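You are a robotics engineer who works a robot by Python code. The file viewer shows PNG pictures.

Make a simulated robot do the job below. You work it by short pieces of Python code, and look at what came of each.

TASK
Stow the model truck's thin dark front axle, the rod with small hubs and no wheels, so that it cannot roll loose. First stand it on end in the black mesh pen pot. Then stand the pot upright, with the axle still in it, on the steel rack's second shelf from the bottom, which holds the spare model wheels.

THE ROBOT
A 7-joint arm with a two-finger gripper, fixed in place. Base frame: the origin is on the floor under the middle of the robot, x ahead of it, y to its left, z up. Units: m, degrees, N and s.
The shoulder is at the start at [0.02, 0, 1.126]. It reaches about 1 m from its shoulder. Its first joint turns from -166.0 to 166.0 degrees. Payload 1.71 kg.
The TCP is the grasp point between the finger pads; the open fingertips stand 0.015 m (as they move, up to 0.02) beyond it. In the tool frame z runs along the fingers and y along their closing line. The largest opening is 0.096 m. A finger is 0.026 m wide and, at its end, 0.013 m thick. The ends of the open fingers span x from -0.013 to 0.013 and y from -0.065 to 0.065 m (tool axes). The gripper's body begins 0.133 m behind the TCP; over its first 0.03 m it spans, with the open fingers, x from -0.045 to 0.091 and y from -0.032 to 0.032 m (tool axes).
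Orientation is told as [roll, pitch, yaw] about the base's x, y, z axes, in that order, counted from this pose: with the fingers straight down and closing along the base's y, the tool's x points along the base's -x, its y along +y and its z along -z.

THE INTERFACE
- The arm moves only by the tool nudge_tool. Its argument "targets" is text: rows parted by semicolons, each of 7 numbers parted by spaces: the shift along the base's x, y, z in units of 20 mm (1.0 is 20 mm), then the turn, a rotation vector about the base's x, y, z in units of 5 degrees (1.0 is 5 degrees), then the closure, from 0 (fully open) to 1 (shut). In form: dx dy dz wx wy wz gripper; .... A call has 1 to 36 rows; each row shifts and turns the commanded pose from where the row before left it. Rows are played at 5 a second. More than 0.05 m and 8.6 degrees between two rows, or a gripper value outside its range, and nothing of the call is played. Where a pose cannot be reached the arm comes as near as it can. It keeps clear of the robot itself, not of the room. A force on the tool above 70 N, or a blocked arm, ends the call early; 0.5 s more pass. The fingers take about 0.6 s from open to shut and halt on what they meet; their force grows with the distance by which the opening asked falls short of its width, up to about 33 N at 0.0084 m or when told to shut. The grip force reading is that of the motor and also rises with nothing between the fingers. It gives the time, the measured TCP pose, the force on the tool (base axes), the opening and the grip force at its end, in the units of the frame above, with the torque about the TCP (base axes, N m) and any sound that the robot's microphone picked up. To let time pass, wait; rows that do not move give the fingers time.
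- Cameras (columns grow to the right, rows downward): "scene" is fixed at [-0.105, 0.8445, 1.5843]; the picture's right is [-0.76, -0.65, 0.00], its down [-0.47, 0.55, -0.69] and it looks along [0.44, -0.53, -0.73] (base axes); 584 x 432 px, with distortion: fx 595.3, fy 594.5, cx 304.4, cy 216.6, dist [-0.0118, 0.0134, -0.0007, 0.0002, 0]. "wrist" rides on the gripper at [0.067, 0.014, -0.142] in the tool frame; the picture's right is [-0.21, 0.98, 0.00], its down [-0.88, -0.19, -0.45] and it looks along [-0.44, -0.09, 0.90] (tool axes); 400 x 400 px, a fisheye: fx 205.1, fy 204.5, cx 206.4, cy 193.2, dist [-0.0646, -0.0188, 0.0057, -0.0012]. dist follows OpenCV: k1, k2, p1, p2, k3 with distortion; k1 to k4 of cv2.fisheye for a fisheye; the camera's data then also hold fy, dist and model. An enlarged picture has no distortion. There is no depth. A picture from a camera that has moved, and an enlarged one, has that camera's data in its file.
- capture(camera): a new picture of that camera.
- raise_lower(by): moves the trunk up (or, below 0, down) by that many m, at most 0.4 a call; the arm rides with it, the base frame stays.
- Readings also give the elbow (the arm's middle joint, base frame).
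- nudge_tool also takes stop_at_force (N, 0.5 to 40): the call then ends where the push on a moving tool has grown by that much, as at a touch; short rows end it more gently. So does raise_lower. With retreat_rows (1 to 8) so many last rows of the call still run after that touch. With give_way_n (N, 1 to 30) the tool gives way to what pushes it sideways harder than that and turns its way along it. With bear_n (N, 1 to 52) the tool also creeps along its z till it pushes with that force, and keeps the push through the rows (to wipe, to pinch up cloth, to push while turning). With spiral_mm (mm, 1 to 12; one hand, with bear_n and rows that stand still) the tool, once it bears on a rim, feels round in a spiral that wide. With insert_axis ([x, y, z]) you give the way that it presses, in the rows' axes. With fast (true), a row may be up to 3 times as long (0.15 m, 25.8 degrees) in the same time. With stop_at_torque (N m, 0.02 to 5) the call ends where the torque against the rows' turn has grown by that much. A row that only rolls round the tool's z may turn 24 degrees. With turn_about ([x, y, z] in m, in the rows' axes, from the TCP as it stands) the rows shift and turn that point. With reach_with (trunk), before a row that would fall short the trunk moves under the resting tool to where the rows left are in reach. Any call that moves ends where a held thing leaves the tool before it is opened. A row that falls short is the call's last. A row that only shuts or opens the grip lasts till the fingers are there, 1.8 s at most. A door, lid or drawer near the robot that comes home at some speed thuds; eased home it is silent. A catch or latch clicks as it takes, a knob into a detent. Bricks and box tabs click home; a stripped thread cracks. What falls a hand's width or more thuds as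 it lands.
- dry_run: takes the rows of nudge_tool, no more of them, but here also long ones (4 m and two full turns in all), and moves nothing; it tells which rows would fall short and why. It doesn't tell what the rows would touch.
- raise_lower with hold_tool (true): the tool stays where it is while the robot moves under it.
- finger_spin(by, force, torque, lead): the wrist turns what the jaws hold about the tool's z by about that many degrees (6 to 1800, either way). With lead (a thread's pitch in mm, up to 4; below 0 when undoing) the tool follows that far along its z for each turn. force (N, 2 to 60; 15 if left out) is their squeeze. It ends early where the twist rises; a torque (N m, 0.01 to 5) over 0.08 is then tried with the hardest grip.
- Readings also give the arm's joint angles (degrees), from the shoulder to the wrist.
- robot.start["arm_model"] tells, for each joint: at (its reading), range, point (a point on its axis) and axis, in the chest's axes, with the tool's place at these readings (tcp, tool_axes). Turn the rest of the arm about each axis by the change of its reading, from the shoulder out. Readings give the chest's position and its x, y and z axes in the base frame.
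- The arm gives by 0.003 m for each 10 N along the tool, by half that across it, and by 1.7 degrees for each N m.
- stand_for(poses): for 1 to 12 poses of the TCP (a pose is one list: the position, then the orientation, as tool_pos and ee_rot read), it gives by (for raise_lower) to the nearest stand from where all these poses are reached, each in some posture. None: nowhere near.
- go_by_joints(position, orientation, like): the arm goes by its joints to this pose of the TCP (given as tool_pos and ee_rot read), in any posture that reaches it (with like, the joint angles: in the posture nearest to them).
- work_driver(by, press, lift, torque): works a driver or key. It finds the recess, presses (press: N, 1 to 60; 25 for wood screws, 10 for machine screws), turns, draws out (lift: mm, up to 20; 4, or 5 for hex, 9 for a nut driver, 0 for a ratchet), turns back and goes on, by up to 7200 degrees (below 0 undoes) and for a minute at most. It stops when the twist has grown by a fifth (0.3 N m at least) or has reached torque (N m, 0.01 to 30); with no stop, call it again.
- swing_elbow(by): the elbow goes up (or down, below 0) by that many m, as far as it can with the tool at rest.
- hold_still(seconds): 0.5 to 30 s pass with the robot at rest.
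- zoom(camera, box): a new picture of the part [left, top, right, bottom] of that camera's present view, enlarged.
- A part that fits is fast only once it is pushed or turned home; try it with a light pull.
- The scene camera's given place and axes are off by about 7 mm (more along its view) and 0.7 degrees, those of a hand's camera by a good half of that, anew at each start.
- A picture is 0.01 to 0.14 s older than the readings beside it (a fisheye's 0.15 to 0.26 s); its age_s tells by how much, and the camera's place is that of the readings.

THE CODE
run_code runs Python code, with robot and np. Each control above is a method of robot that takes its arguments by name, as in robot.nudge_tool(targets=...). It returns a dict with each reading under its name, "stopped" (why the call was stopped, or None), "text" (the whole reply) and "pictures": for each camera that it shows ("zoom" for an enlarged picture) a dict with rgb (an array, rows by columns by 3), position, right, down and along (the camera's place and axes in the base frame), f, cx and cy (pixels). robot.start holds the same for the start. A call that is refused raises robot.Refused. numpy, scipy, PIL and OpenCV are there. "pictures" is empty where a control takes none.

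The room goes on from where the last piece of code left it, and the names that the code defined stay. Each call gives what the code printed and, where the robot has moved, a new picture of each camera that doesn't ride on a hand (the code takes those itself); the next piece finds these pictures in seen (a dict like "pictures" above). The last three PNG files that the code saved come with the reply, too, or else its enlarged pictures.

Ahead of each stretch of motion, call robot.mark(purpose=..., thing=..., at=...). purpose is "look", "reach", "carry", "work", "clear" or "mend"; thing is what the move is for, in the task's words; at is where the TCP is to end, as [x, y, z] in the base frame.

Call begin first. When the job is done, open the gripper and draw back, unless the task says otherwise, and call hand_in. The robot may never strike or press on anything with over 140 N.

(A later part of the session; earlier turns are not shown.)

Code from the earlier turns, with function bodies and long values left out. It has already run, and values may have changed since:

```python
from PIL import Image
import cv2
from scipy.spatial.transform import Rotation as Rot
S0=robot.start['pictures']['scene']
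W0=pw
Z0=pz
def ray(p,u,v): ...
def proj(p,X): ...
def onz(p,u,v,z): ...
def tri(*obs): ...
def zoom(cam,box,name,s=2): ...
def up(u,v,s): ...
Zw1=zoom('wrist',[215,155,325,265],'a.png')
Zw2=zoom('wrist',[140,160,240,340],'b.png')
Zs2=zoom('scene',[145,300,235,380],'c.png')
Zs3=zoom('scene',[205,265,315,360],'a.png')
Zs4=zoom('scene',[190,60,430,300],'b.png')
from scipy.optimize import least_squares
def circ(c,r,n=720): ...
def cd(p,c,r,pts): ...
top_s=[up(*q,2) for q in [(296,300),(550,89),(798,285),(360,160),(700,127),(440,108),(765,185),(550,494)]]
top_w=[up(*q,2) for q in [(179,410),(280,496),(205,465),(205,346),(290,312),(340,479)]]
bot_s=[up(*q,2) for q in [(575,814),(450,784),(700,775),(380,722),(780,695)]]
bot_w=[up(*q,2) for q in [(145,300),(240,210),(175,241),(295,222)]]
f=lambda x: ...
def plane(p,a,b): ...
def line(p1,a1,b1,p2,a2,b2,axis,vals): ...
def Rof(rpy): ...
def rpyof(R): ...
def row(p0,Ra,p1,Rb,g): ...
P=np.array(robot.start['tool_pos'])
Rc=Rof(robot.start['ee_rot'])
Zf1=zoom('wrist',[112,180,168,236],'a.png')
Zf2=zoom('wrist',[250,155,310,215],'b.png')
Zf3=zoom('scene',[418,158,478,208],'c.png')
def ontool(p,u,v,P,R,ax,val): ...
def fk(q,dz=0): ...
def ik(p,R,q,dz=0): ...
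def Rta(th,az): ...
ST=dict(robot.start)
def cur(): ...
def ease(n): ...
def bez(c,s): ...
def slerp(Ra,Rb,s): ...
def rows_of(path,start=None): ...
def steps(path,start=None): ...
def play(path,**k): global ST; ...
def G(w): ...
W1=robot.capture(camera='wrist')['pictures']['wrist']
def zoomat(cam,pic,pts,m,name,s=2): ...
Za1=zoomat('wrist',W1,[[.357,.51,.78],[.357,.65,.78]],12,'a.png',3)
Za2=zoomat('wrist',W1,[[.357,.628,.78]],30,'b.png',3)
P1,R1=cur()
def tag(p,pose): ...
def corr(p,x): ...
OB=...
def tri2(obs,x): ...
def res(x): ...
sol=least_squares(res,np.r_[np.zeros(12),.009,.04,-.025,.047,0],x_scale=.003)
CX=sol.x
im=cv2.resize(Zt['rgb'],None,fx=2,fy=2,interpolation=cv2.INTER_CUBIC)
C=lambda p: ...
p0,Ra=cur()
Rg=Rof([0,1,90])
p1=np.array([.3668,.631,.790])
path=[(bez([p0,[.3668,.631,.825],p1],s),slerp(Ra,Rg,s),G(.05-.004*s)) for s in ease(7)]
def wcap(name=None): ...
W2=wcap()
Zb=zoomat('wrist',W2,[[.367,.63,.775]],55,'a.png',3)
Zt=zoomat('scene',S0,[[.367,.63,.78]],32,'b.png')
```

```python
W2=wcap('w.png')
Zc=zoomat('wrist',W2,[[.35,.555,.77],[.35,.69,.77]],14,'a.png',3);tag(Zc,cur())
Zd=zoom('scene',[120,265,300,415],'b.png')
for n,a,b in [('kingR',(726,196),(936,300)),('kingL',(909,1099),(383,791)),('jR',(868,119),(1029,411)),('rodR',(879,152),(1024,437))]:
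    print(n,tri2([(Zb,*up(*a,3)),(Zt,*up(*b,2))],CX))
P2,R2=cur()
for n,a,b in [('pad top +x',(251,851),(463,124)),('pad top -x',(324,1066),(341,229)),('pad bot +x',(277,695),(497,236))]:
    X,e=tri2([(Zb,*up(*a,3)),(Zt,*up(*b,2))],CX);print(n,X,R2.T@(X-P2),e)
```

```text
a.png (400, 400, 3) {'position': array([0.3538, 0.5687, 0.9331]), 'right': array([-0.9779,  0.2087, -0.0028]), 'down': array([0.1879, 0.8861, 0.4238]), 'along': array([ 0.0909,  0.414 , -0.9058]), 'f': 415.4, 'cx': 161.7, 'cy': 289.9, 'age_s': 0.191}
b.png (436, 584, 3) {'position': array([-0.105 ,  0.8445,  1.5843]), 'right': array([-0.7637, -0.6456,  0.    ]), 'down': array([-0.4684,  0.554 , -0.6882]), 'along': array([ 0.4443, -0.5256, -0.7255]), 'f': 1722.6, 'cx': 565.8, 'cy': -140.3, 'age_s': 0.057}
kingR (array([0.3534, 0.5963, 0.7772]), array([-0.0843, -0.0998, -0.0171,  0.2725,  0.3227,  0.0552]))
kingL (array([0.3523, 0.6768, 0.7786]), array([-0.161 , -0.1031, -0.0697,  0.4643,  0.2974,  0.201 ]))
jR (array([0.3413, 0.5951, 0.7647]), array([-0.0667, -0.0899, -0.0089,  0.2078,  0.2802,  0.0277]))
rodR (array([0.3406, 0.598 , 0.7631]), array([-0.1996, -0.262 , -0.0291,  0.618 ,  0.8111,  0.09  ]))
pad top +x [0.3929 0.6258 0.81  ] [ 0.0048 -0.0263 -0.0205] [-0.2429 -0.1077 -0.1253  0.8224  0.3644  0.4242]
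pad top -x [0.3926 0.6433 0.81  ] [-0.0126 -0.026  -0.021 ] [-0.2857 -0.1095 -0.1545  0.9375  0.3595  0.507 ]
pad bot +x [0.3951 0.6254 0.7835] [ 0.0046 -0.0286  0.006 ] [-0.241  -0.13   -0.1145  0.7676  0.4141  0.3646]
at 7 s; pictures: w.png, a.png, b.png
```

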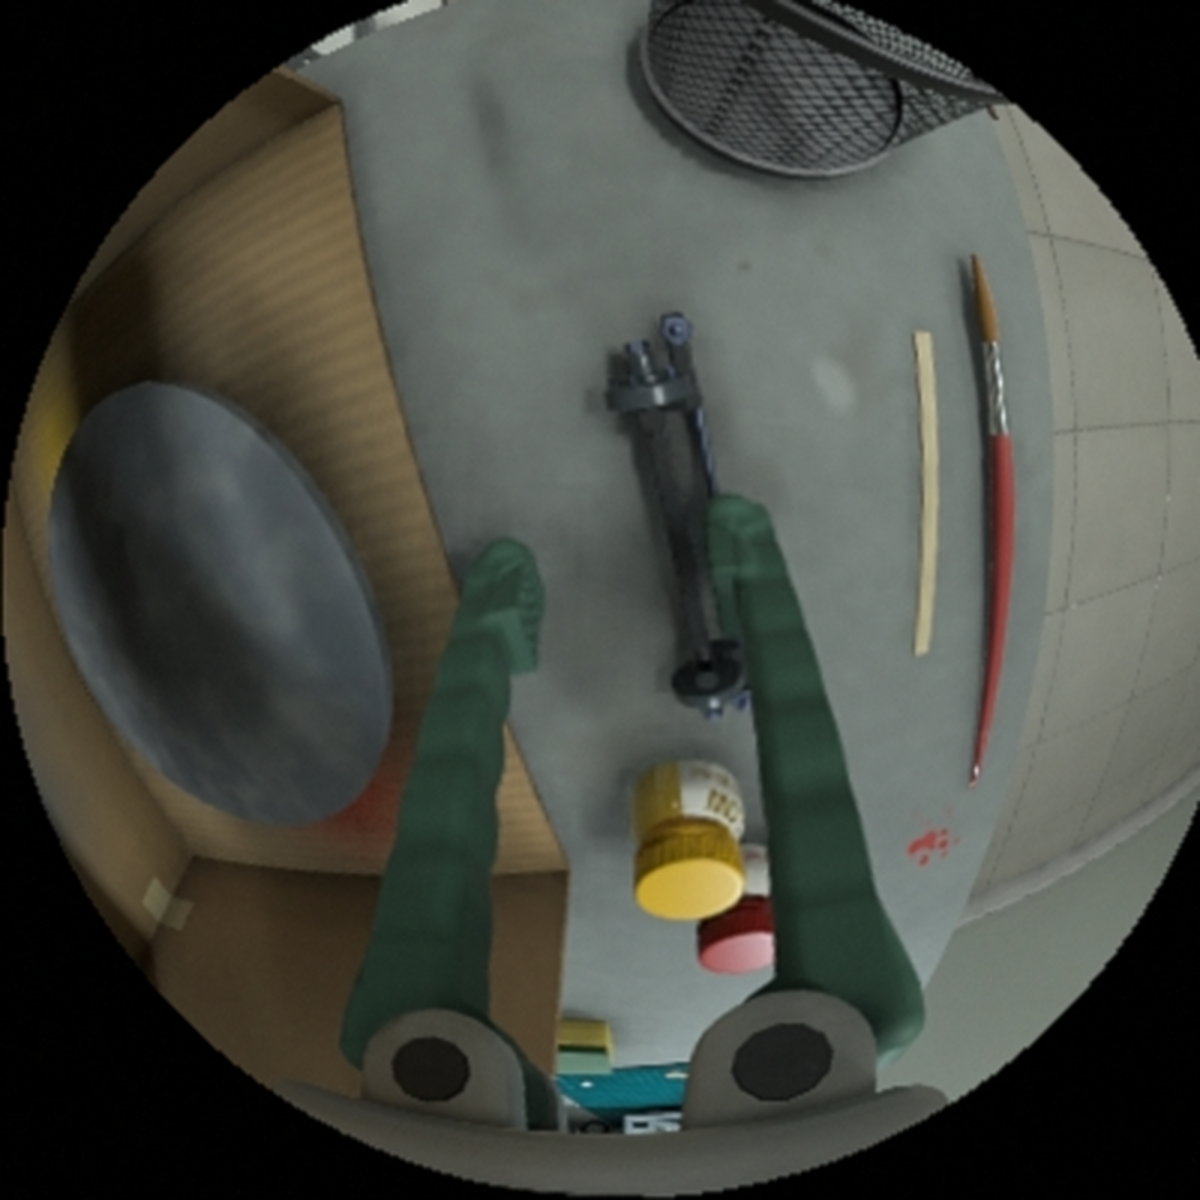

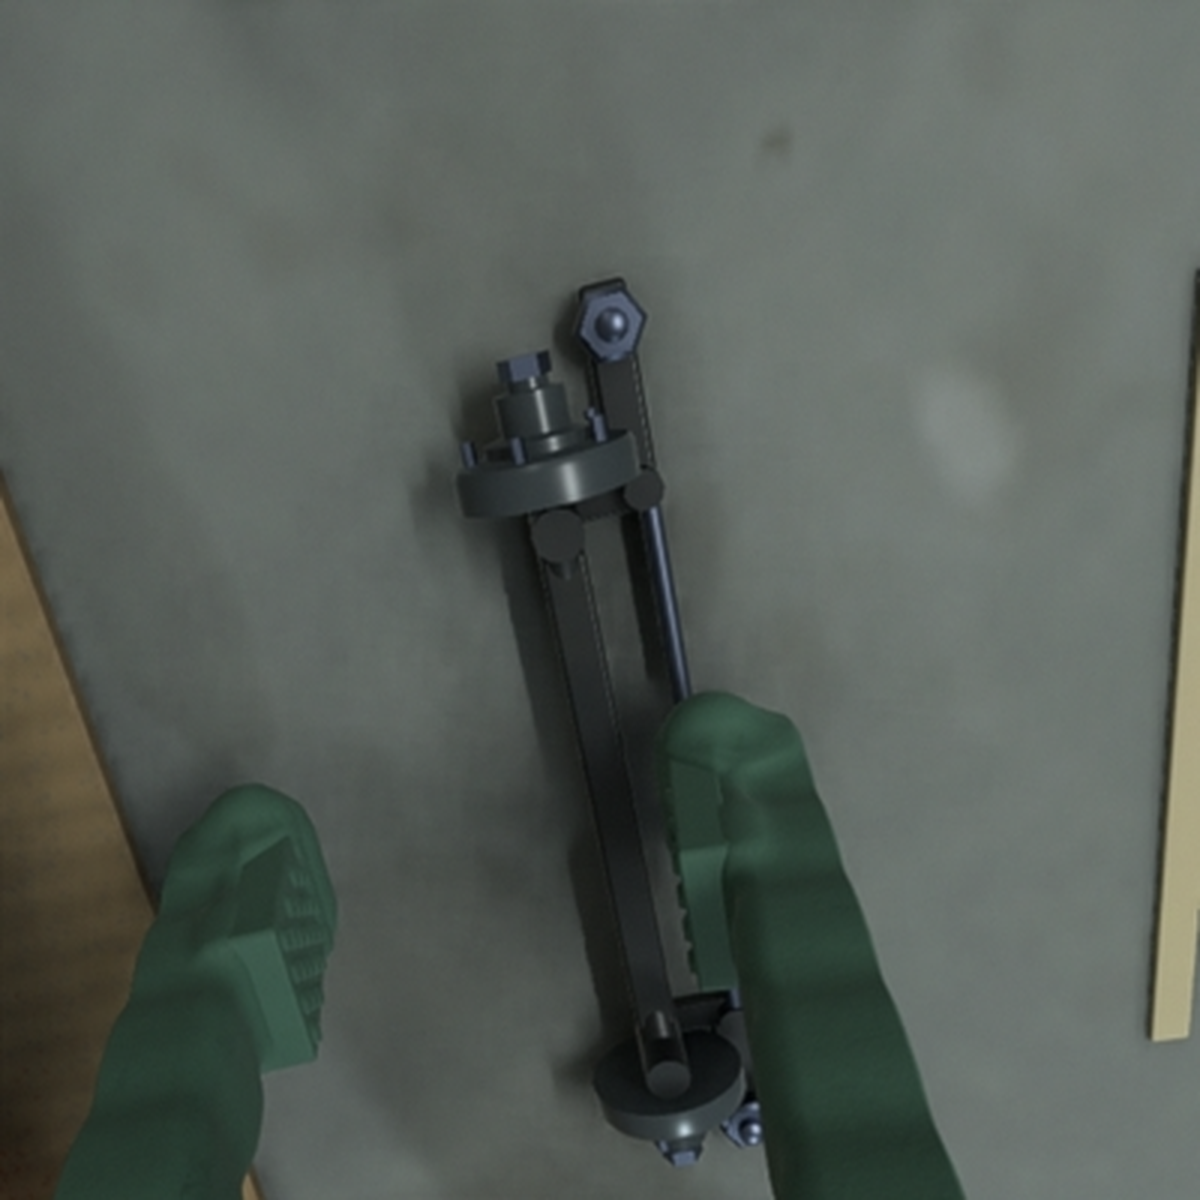

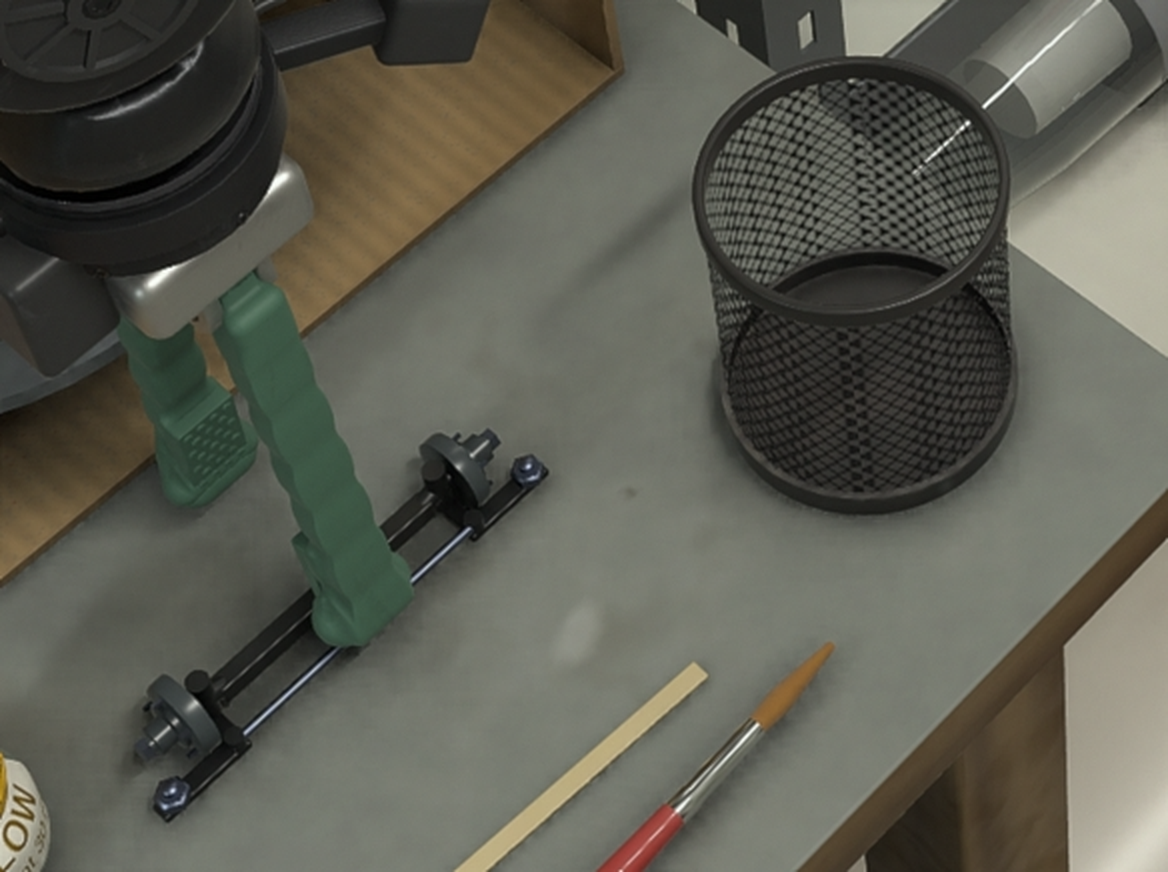

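```python
for q,x in [((251,851),.0086),((324,1066),-.0086),((277,695),.0086),((930,718),.0086),((961,951),-.0086),((913,570),.0086)]:
    print(ontool(C(Zb),*up(*q,3),P2,R2,0,x))
print('spot',onz(C(Zc),*up(776,143,3),.759))
for n,(u,v,z) in dict(kR=(558,533,.778),kL=(668,1079,.778),nutR=(611,324,.766),nutL=(750,1131,.766),discx=(594,1090,.771)).items(): print(n,onz(C(Zc),*up(u,v,3),z))
for a in (-4,-6,-8,-10,-12):
    Rg=Rof([0,a,90.5])
    print(a,robot.dry_run(targets=rows_of([([.358,.65,.81],Rg,.5),([.350,.683,.805],Rg,.5),([.350,.683,.778],Rg,.5)]))['text'])
```

```text
[ 0.0086 -0.024  -0.0281]
[-0.0086 -0.0242 -0.0272]
[ 0.0086 -0.026  -0.0038]
[ 0.0086  0.0189 -0.0275]
[-0.0086  0.0185 -0.0271]
[ 0.0086  0.0209 -0.0039]
spot [0.3188 0.5594 0.759 ]
kR [0.3535 0.5958 0.778 ]
kL [0.3525 0.677  0.778 ]
nutR [0.3423 0.5747 0.766 ]
nutL [0.3408 0.6983 0.766 ]
discx [0.3639 0.6816 0.771 ]
-4 every row is in reach
-6 every row is in reach
-8 every row is in reach
-10 every row is in reach
-12 every row is in reach
at 7 s; pictures: scene
```

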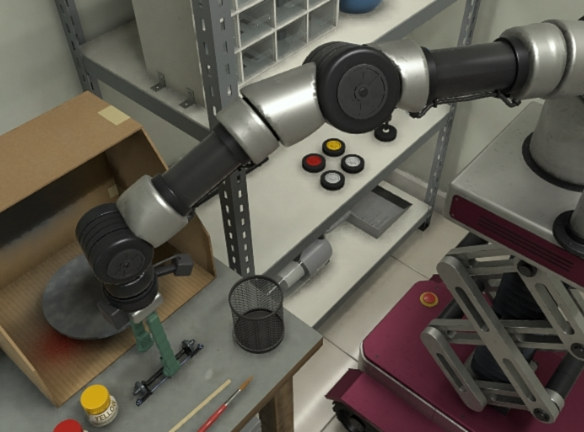

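```python
p0,Ra=cur();Rg=Rof([0,-5,90.5]);p1=np.array([.3493,.683,.786])
path=[(bez([p0,[.347,.638,.80],[.3493,.683,.80],p1],s),slerp(Ra,Rg,min(1,s*1.25)),G(.046)) for s in ease(8)]
print(steps(path),robot.dry_run(targets=rows_of(path))['text'])
robot.mark(purpose='reach',thing="the model truck's front axle",at=[.3493,.683,.779])
play(path)
W3=wcap();P3,R3=cur()
Ze=zoomat('wrist',W3,[[.351,.685,.775]],50,'a.png',3);tag(Ze,cur())
Zt3=zoomat('scene',S0,[[.351,.685,.78]],32,'b.png')
```

```text
(np.float64(0.013746570335905607), np.float64(1.4758516185579094)) every row is in reach
time: 8.7
tool_pos: [0.3491, 0.6847, 0.7841]
ee_rot: [-0.1, -5.1, 90.5]
ft_force: [-0.1, -0.4, 0.5]
torque: [-0.03, -0.02, -0.02]
width: 0.046
gripper_force: 0.1
joint angles: [-58.9, 84.3, 26.4, 28.9, -27.3, 64.7, -18.8]
elbow: [0.2138, 0.3561, 1.1315]
joints allow a turn about the tool's z of: [200.0, -150.0]
trunk travel left (down, up): [-0.205, 0.18]
chest position: [0.0185, 0.0014, 1.1261]
chest axes: [[0.9999, -0.0001, -0.0166], [0.0001, 1.0, -0.0004], [0.0166, 0.0004, 0.9999]]
a.png (400, 400, 3) {'position': array([0.336 , 0.6056, 0.9209]), 'right': array([-0.9803,  0.1965,  0.019 ]), 'down': array([0.1776, 0.8357, 0.5197]), 'along': array([ 0.0863,  0.5129, -0.8541]), 'f': 772.1, 'cx': 209.9, 'cy': 238.4, 'age_s': 0.184}
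b.png (436, 584, 3) {'position': array([-0.105 ,  0.8445,  1.5843]), 'right': array([-0.7637, -0.6456,  0.    ]), 'down': array([-0.4684,  0.554 , -0.6882]), 'along': array([ 0.4443, -0.5256, -0.7255]), 'f': 4027.0, 'cx': 1433.7, 'cy': -946.0, 'age_s': 0.118}
at 9 s; pictures: scene, a.png, b.png
```

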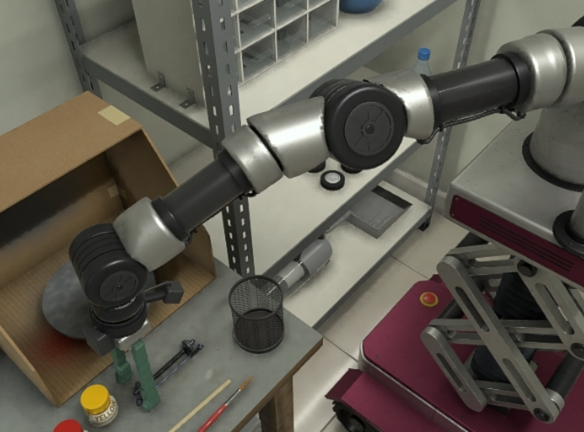

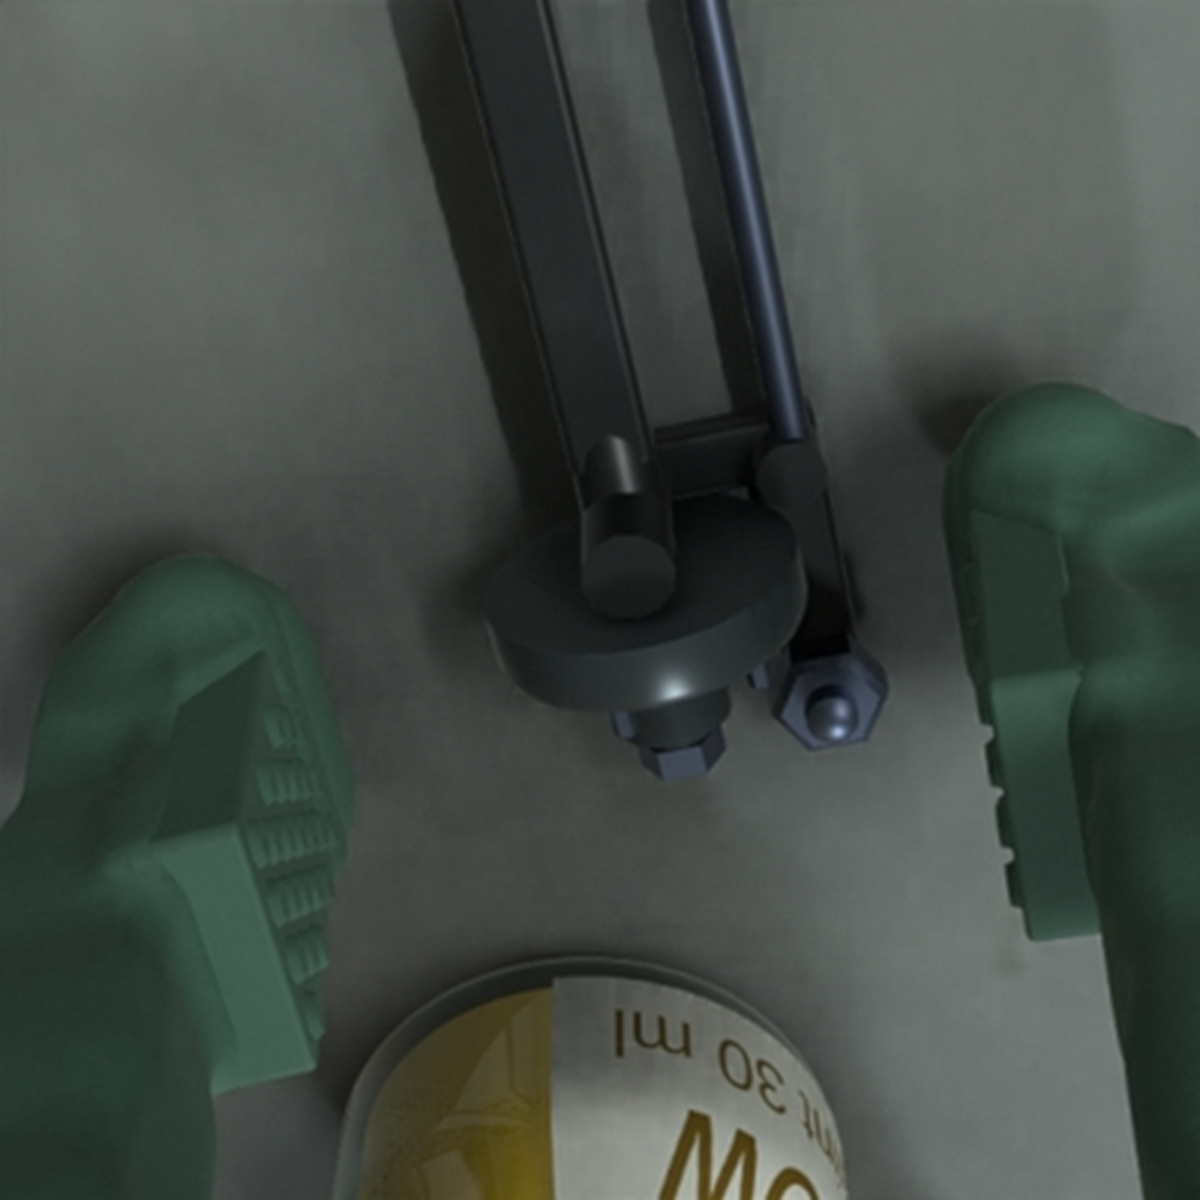

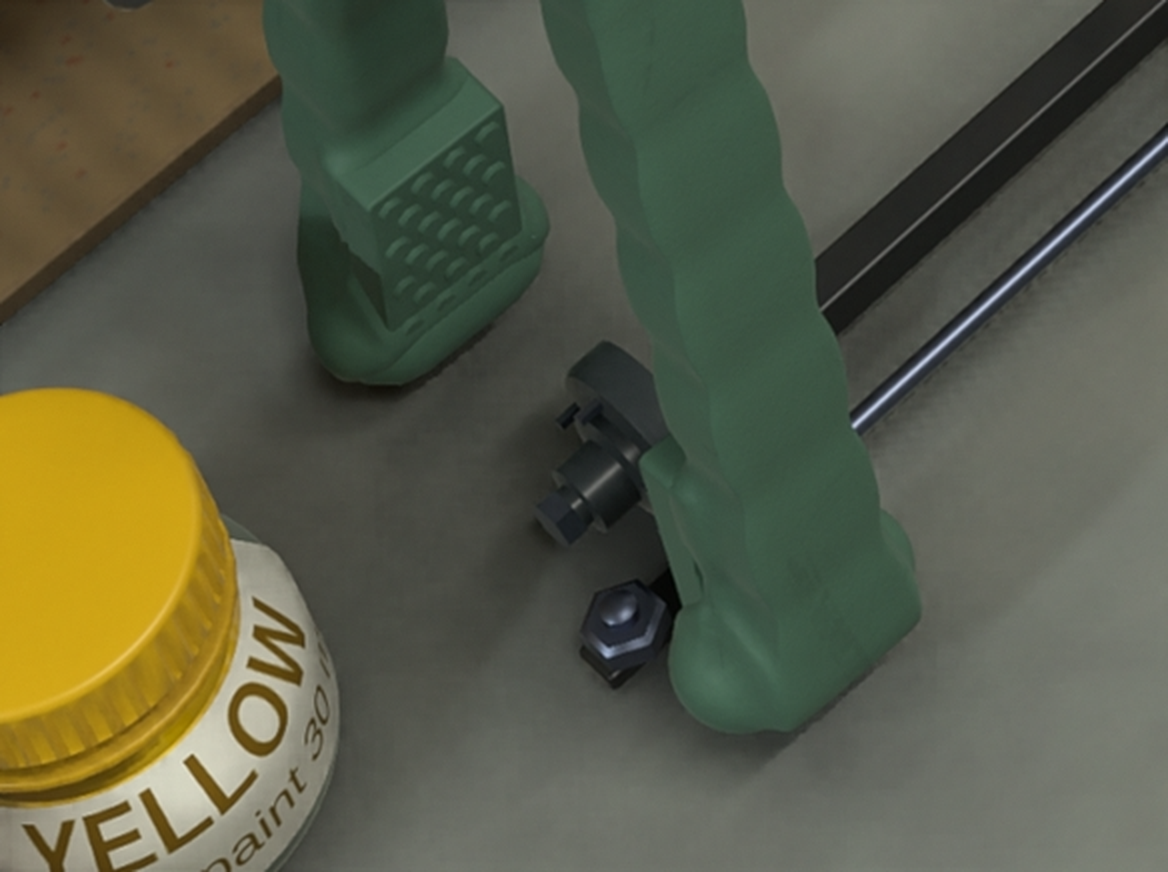

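```python
for n,a,b in [('pad top +x',(236,826),(503,106)),('pad top -x',(316,1069),(372,211)),('pad bot +x',(264,653),(522,232)),('nut',(831,715),(618,605))]:
    X,e=tri2([(Ze,*up(*a,3)),(Zt3,*up(*b,2))],CX);print(n,X,R3.T@(X-P3))
r=robot.nudge_tool(targets=';'.join(['0 -0.075 -0.12 0 0 0 %.4f'%G(.046)]*2+['0 0 -0.07 0 0 0 %.4f'%G(.046)]*2),stop_at_force=2.5);ST=r;print(r['text'])
Ze=zoomat('wrist',W3,[[.351,.685,.775]],50,'a.png',3);tag(Ze,cur())
Zt3=zoomat('scene',S0,[[.351,.685,.78]],32,'b.png')
```

```text
pad top +x [0.3742 0.6761 0.8055] [ 0.0069 -0.0251 -0.0221]
pad top -x [0.3739 0.6935 0.8074] [-0.0107 -0.025  -0.0224]
pad bot +x [0.3766 0.6788 0.7792] [ 0.0066 -0.0274  0.0044]
nut [0.3386 0.6979 0.7698] [-0.012   0.0104  0.0154]
time: 10.1
tool_pos: [0.3487, 0.6816, 0.7808]
ee_rot: [-0.1, -5.1, 90.5]
ft_force: [0.6, -1.2, -0.5]
torque: [-0.01, 0.0, 0.04]
width: 0.046
gripper_force: 0.2
joint angles: [-58.5, 84.1, 26.2, 30.5, -27.4, 63.5, -18.4]
elbow: [0.2169, 0.3528, 1.1347]
joints allow a turn about the tool's z of: [200.0, -150.0]
trunk travel left (down, up): [-0.205, 0.18]
chest position: [0.0186, 0.0009, 1.1261]
chest axes: [[0.9999, -0.0001, -0.0166], [0.0001, 1.0, 0.0], [0.0166, 0.0, 0.9999]]
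stopped in row 4: the force on the tool changed by as much as was asked; the commanded pose now lies on the row's line, as far along as the tool got
a.png (400, 400, 3) {'position': array([0.3375, 0.602 , 0.9175]), 'right': array([-0.9806,  0.1953,  0.0176]), 'down': array([0.1759, 0.8366, 0.5187]), 'along': array([ 0.0865,  0.5117, -0.8548]), 'f': 772.1, 'cx': 209.9, 'cy': 238.4, 'age_s': 0.198}
b.png (436, 584, 3) {'position': array([-0.105 ,  0.8445,  1.5843]), 'right': array([-0.7637, -0.6456,  0.    ]), 'down': array([-0.4684,  0.554 , -0.6882]), 'along': array([ 0.4443, -0.5256, -0.7255]), 'f': 4027.0, 'cx': 1433.7, 'cy': -946.0, 'age_s': 0.065}
at 10 s; pictures: scene, a.png, b.png
```

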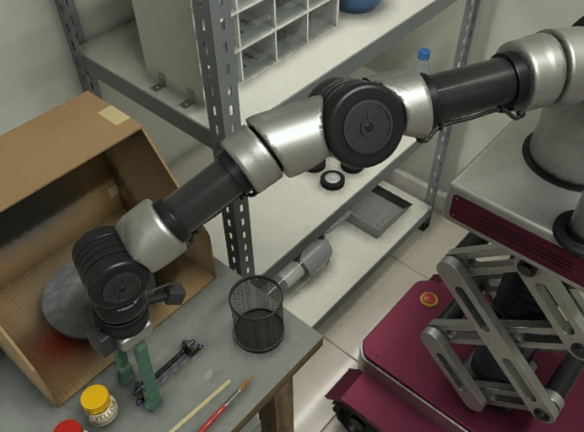

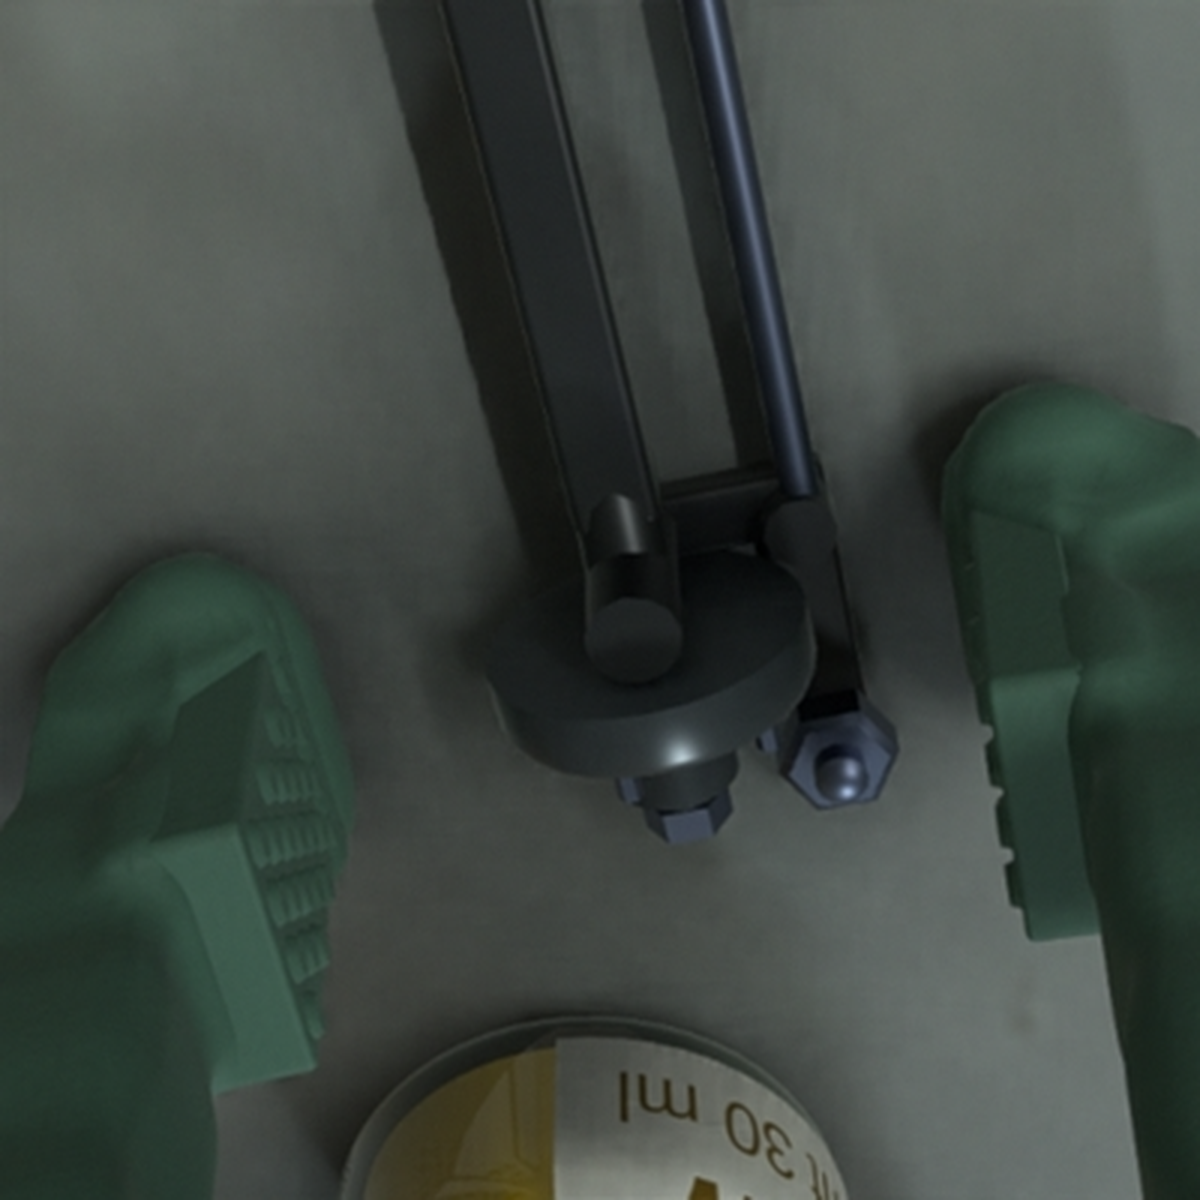

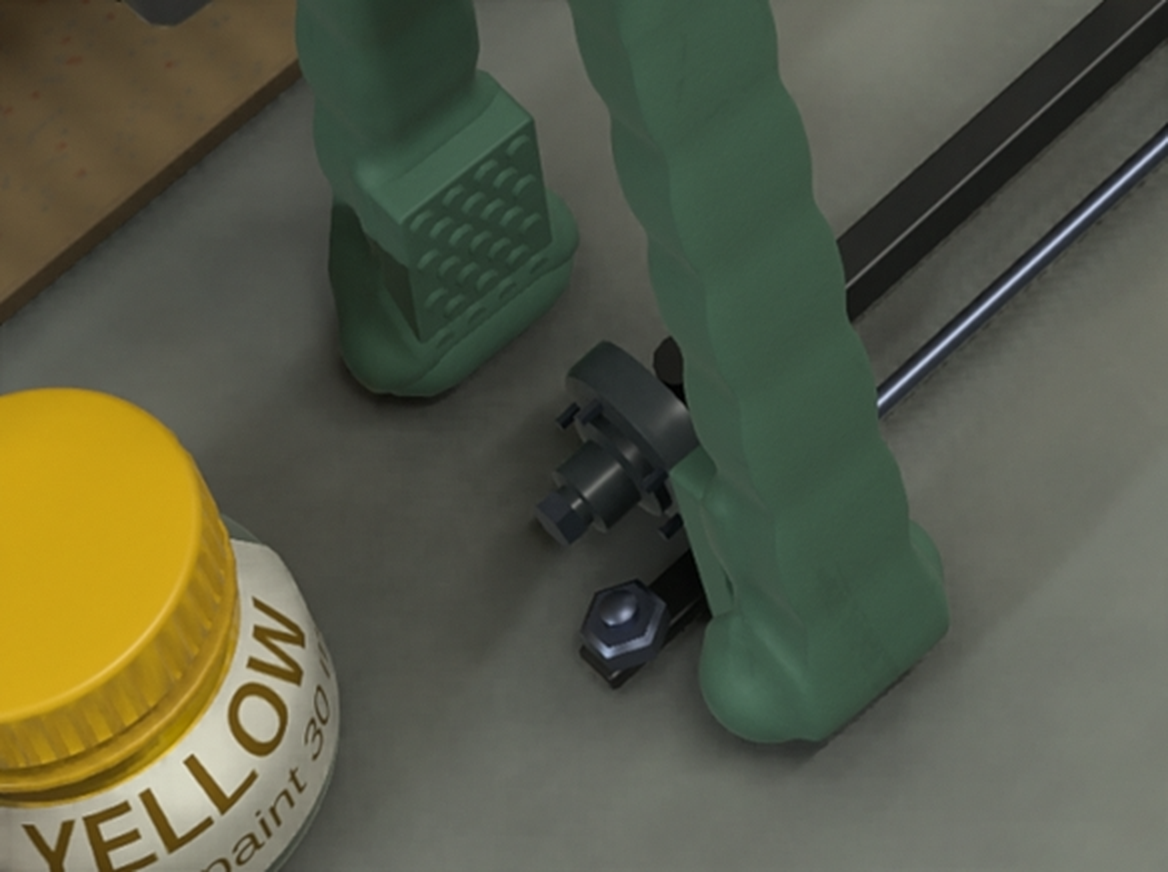

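```python
r=robot.nudge_tool(targets='0 0 0.04 0 0 0 %.4f;0 0 0 0 0 0 %.4f;0 0 0 0 0 0 %.4f'%(G(.034),G(.025),G(.015)));ST=r;print(r['text'])
Ze=zoomat('wrist',W3,[[.351,.685,.775]],50,'a.png',3);tag(Ze,cur())
Zt3=zoomat('scene',S0,[[.351,.685,.78],[.351,.59,.78]],20,'b.png')
```

```text
time: 11.5
tool_pos: [0.3495, 0.6821, 0.7832]
ee_rot: [0.0, -5.3, 90.6]
ft_force: [-0.2, 0.3, 3.6]
mean force: [-0.01, -0.41, 1.74]
torque: [-0.02, 0.05, -0.03]
width: 0.0218
gripper_force: 17.7
joint angles: [-58.4, 83.6, 26.2, 31.2, -27.3, 63.2, -18.3]
elbow: [0.2151, 0.3542, 1.1357]
joints allow a turn about the tool's z of: [200.0, -150.0]
trunk travel left (down, up): [-0.205, 0.18]
chest position: [0.0184, 0.0007, 1.1262]
chest axes: [[0.9999, -0.0001, -0.0164], [0.0001, 1.0, 0.0002], [0.0164, -0.0002, 0.9999]]
a.png (400, 400, 3) {'position': array([0.3348, 0.6019, 0.9193]), 'right': array([-0.9805,  0.1955,  0.0185]), 'down': array([0.176 , 0.8329, 0.5247]), 'along': array([ 0.0872,  0.5177, -0.8511]), 'f': 772.1, 'cx': 209.9, 'cy': 238.4, 'age_s': 0.198}
b.png (436, 584, 3) {'position': array([-0.105 ,  0.8445,  1.5843]), 'right': array([-0.7637, -0.6456,  0.    ]), 'down': array([-0.4684,  0.554 , -0.6882]), 'along': array([ 0.4443, -0.5256, -0.7255]), 'f': 3073.5, 'cx': 1036.3, 'cy': -555.9, 'age_s': 0.065}
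at 12 s; pictures: scene, a.png, b.png
```

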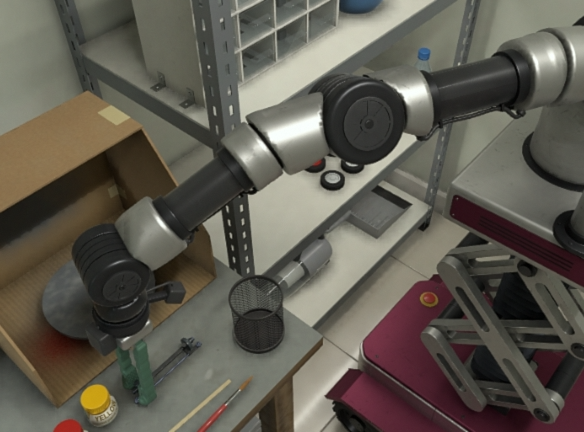

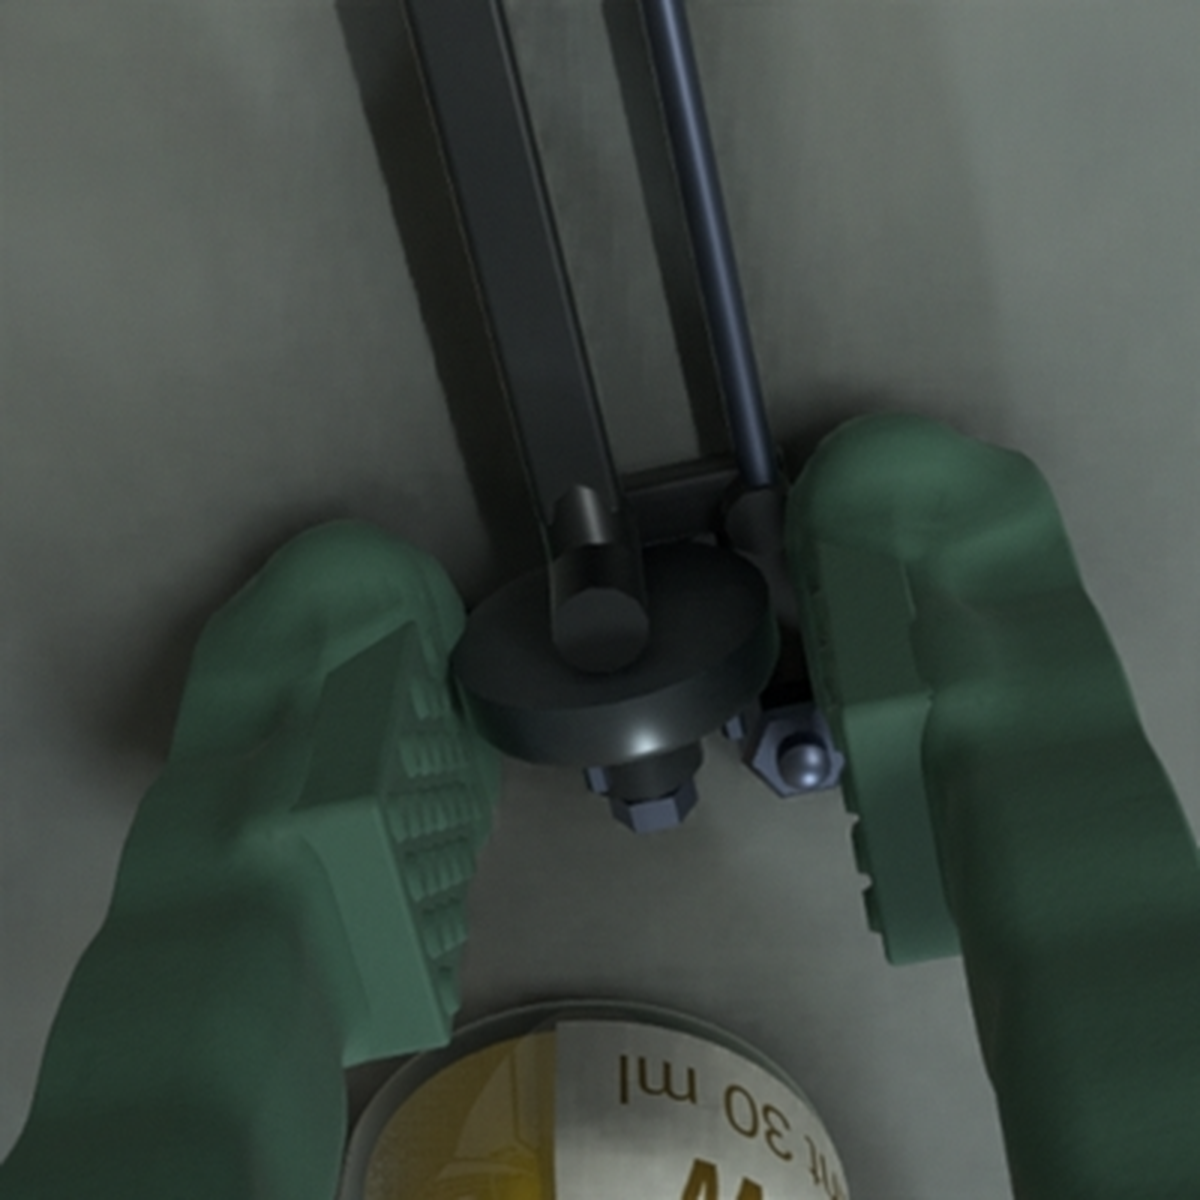

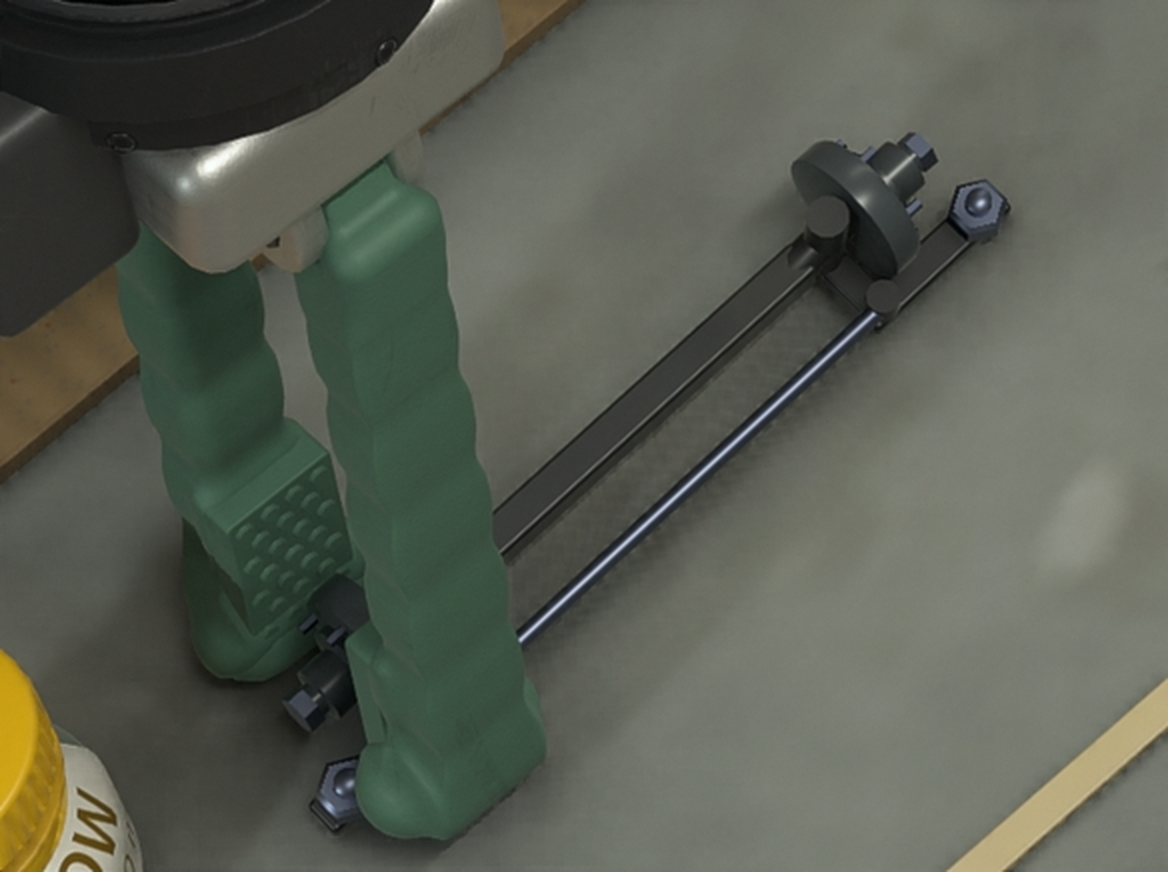

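```python
top_w1=[up(*q,3) for q in [(610,55),(632,122),(700,175),(800,199),(870,187),(915,148),(923,100),(900,42),(628,8)]]
f=lambda x: cd(C(Zs3),x[:3],x[3],top_s)+cd(C(Zw1),x[:3],x[3],top_w)+cd(C(W1),x[:3],x[3],top_w1)
r=least_squares(f,[.28,.49,.87,.04]);print(r.x,r.fun);POT=r.x.copy()
f=lambda x: cd(C(Zs3),np.r_[x[:2],.761],x[2],bot_s)+cd(C(Zw1),np.r_[x[:2],.761],x[2],bot_w)
r=least_squares(f,[.28,.49,.04]);print(r.x,r.fun)
gA=G(.012)
robot.mark(purpose='carry',thing="the model truck's front axle",at=[.29,.49,.88])
p0,Ra=cur()
path=[(p0+np.array([0,-.008*s*s,.035*s]),Rot.from_rotvec([np.radians(4)*s*s,0,0]).as_matrix()@Ra,gA) for s in ease(5)]
play(path)
W4=wcap();P4,R4=cur()
Zg=zoomat('wrist',W4,[[.351,.69,.80],[.351,.56,.80]],15,'a.png',3);tag(Zg,cur())
Zt4=zoomat('scene',S0,[[.351,.69,.81],[.351,.57,.81]],20,'b.png')
```

```text
[0.2905 0.4927 0.8574 0.0413] [-0.1336 -0.899  -0.5897  0.2439 -1.3027  0.2951 -1.0594 -0.7392  0.1635
  0.3317 -1.7287  2.0106 -0.1615  0.0849 -0.035   1.3512  1.4507 -0.173
 -1.4009 -1.6224 -0.3529  3.9084  0.3579]
[0.2907 0.4935 0.0403] [ 0.2958 -0.2945 -0.1004 -0.5034 -0.1068  0.852   0.1287 -1.1999  0.9282]
time: 12.9
tool_pos: [0.3511, 0.675, 0.8151]
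ee_rot: [-0.2, -9.1, 90.5]
ft_force: [-0.5, 0.4, 0.2]
torque: [0.02, 0.01, 0.01]
width: 0.0214
gripper_force: 32.6
joint angles: [-54.4, 74.3, 26.1, 48.0, -27.3, 53.4, -15.2]
elbow: [0.2349, 0.3358, 1.1995]
joints allow a turn about the tool's z of: [210.0, -160.0]
trunk travel left (down, up): [-0.205, 0.18]
chest position: [0.0186, 0.0009, 1.1261]
chest axes: [[0.9999, -0.0001, -0.0166], [0.0001, 1.0, 0.0], [0.0166, 0.0, 0.9999]]
a.png (400, 400, 3) {'position': array([0.3357, 0.5852, 0.9461]), 'right': array([-0.9801,  0.1965,  0.0263]), 'down': array([0.1752, 0.7961, 0.5792]), 'along': array([ 0.093 ,  0.5723, -0.8147]), 'f': 314.8, 'cx': 239.1, 'cy': 374.9, 'age_s': 0.202}
b.png (436, 584, 3) {'position': array([-0.105 ,  0.8445,  1.5843]), 'right': array([-0.7637, -0.6456,  0.    ]), 'down': array([-0.4684,  0.554 , -0.6882]), 'along': array([ 0.4443, -0.5256, -0.7255]), 'f': 2717.8, 'cx': 950.2, 'cy': -404.5, 'age_s': 0.102}
at 13 s; pictures: scene, a.png, b.png
```

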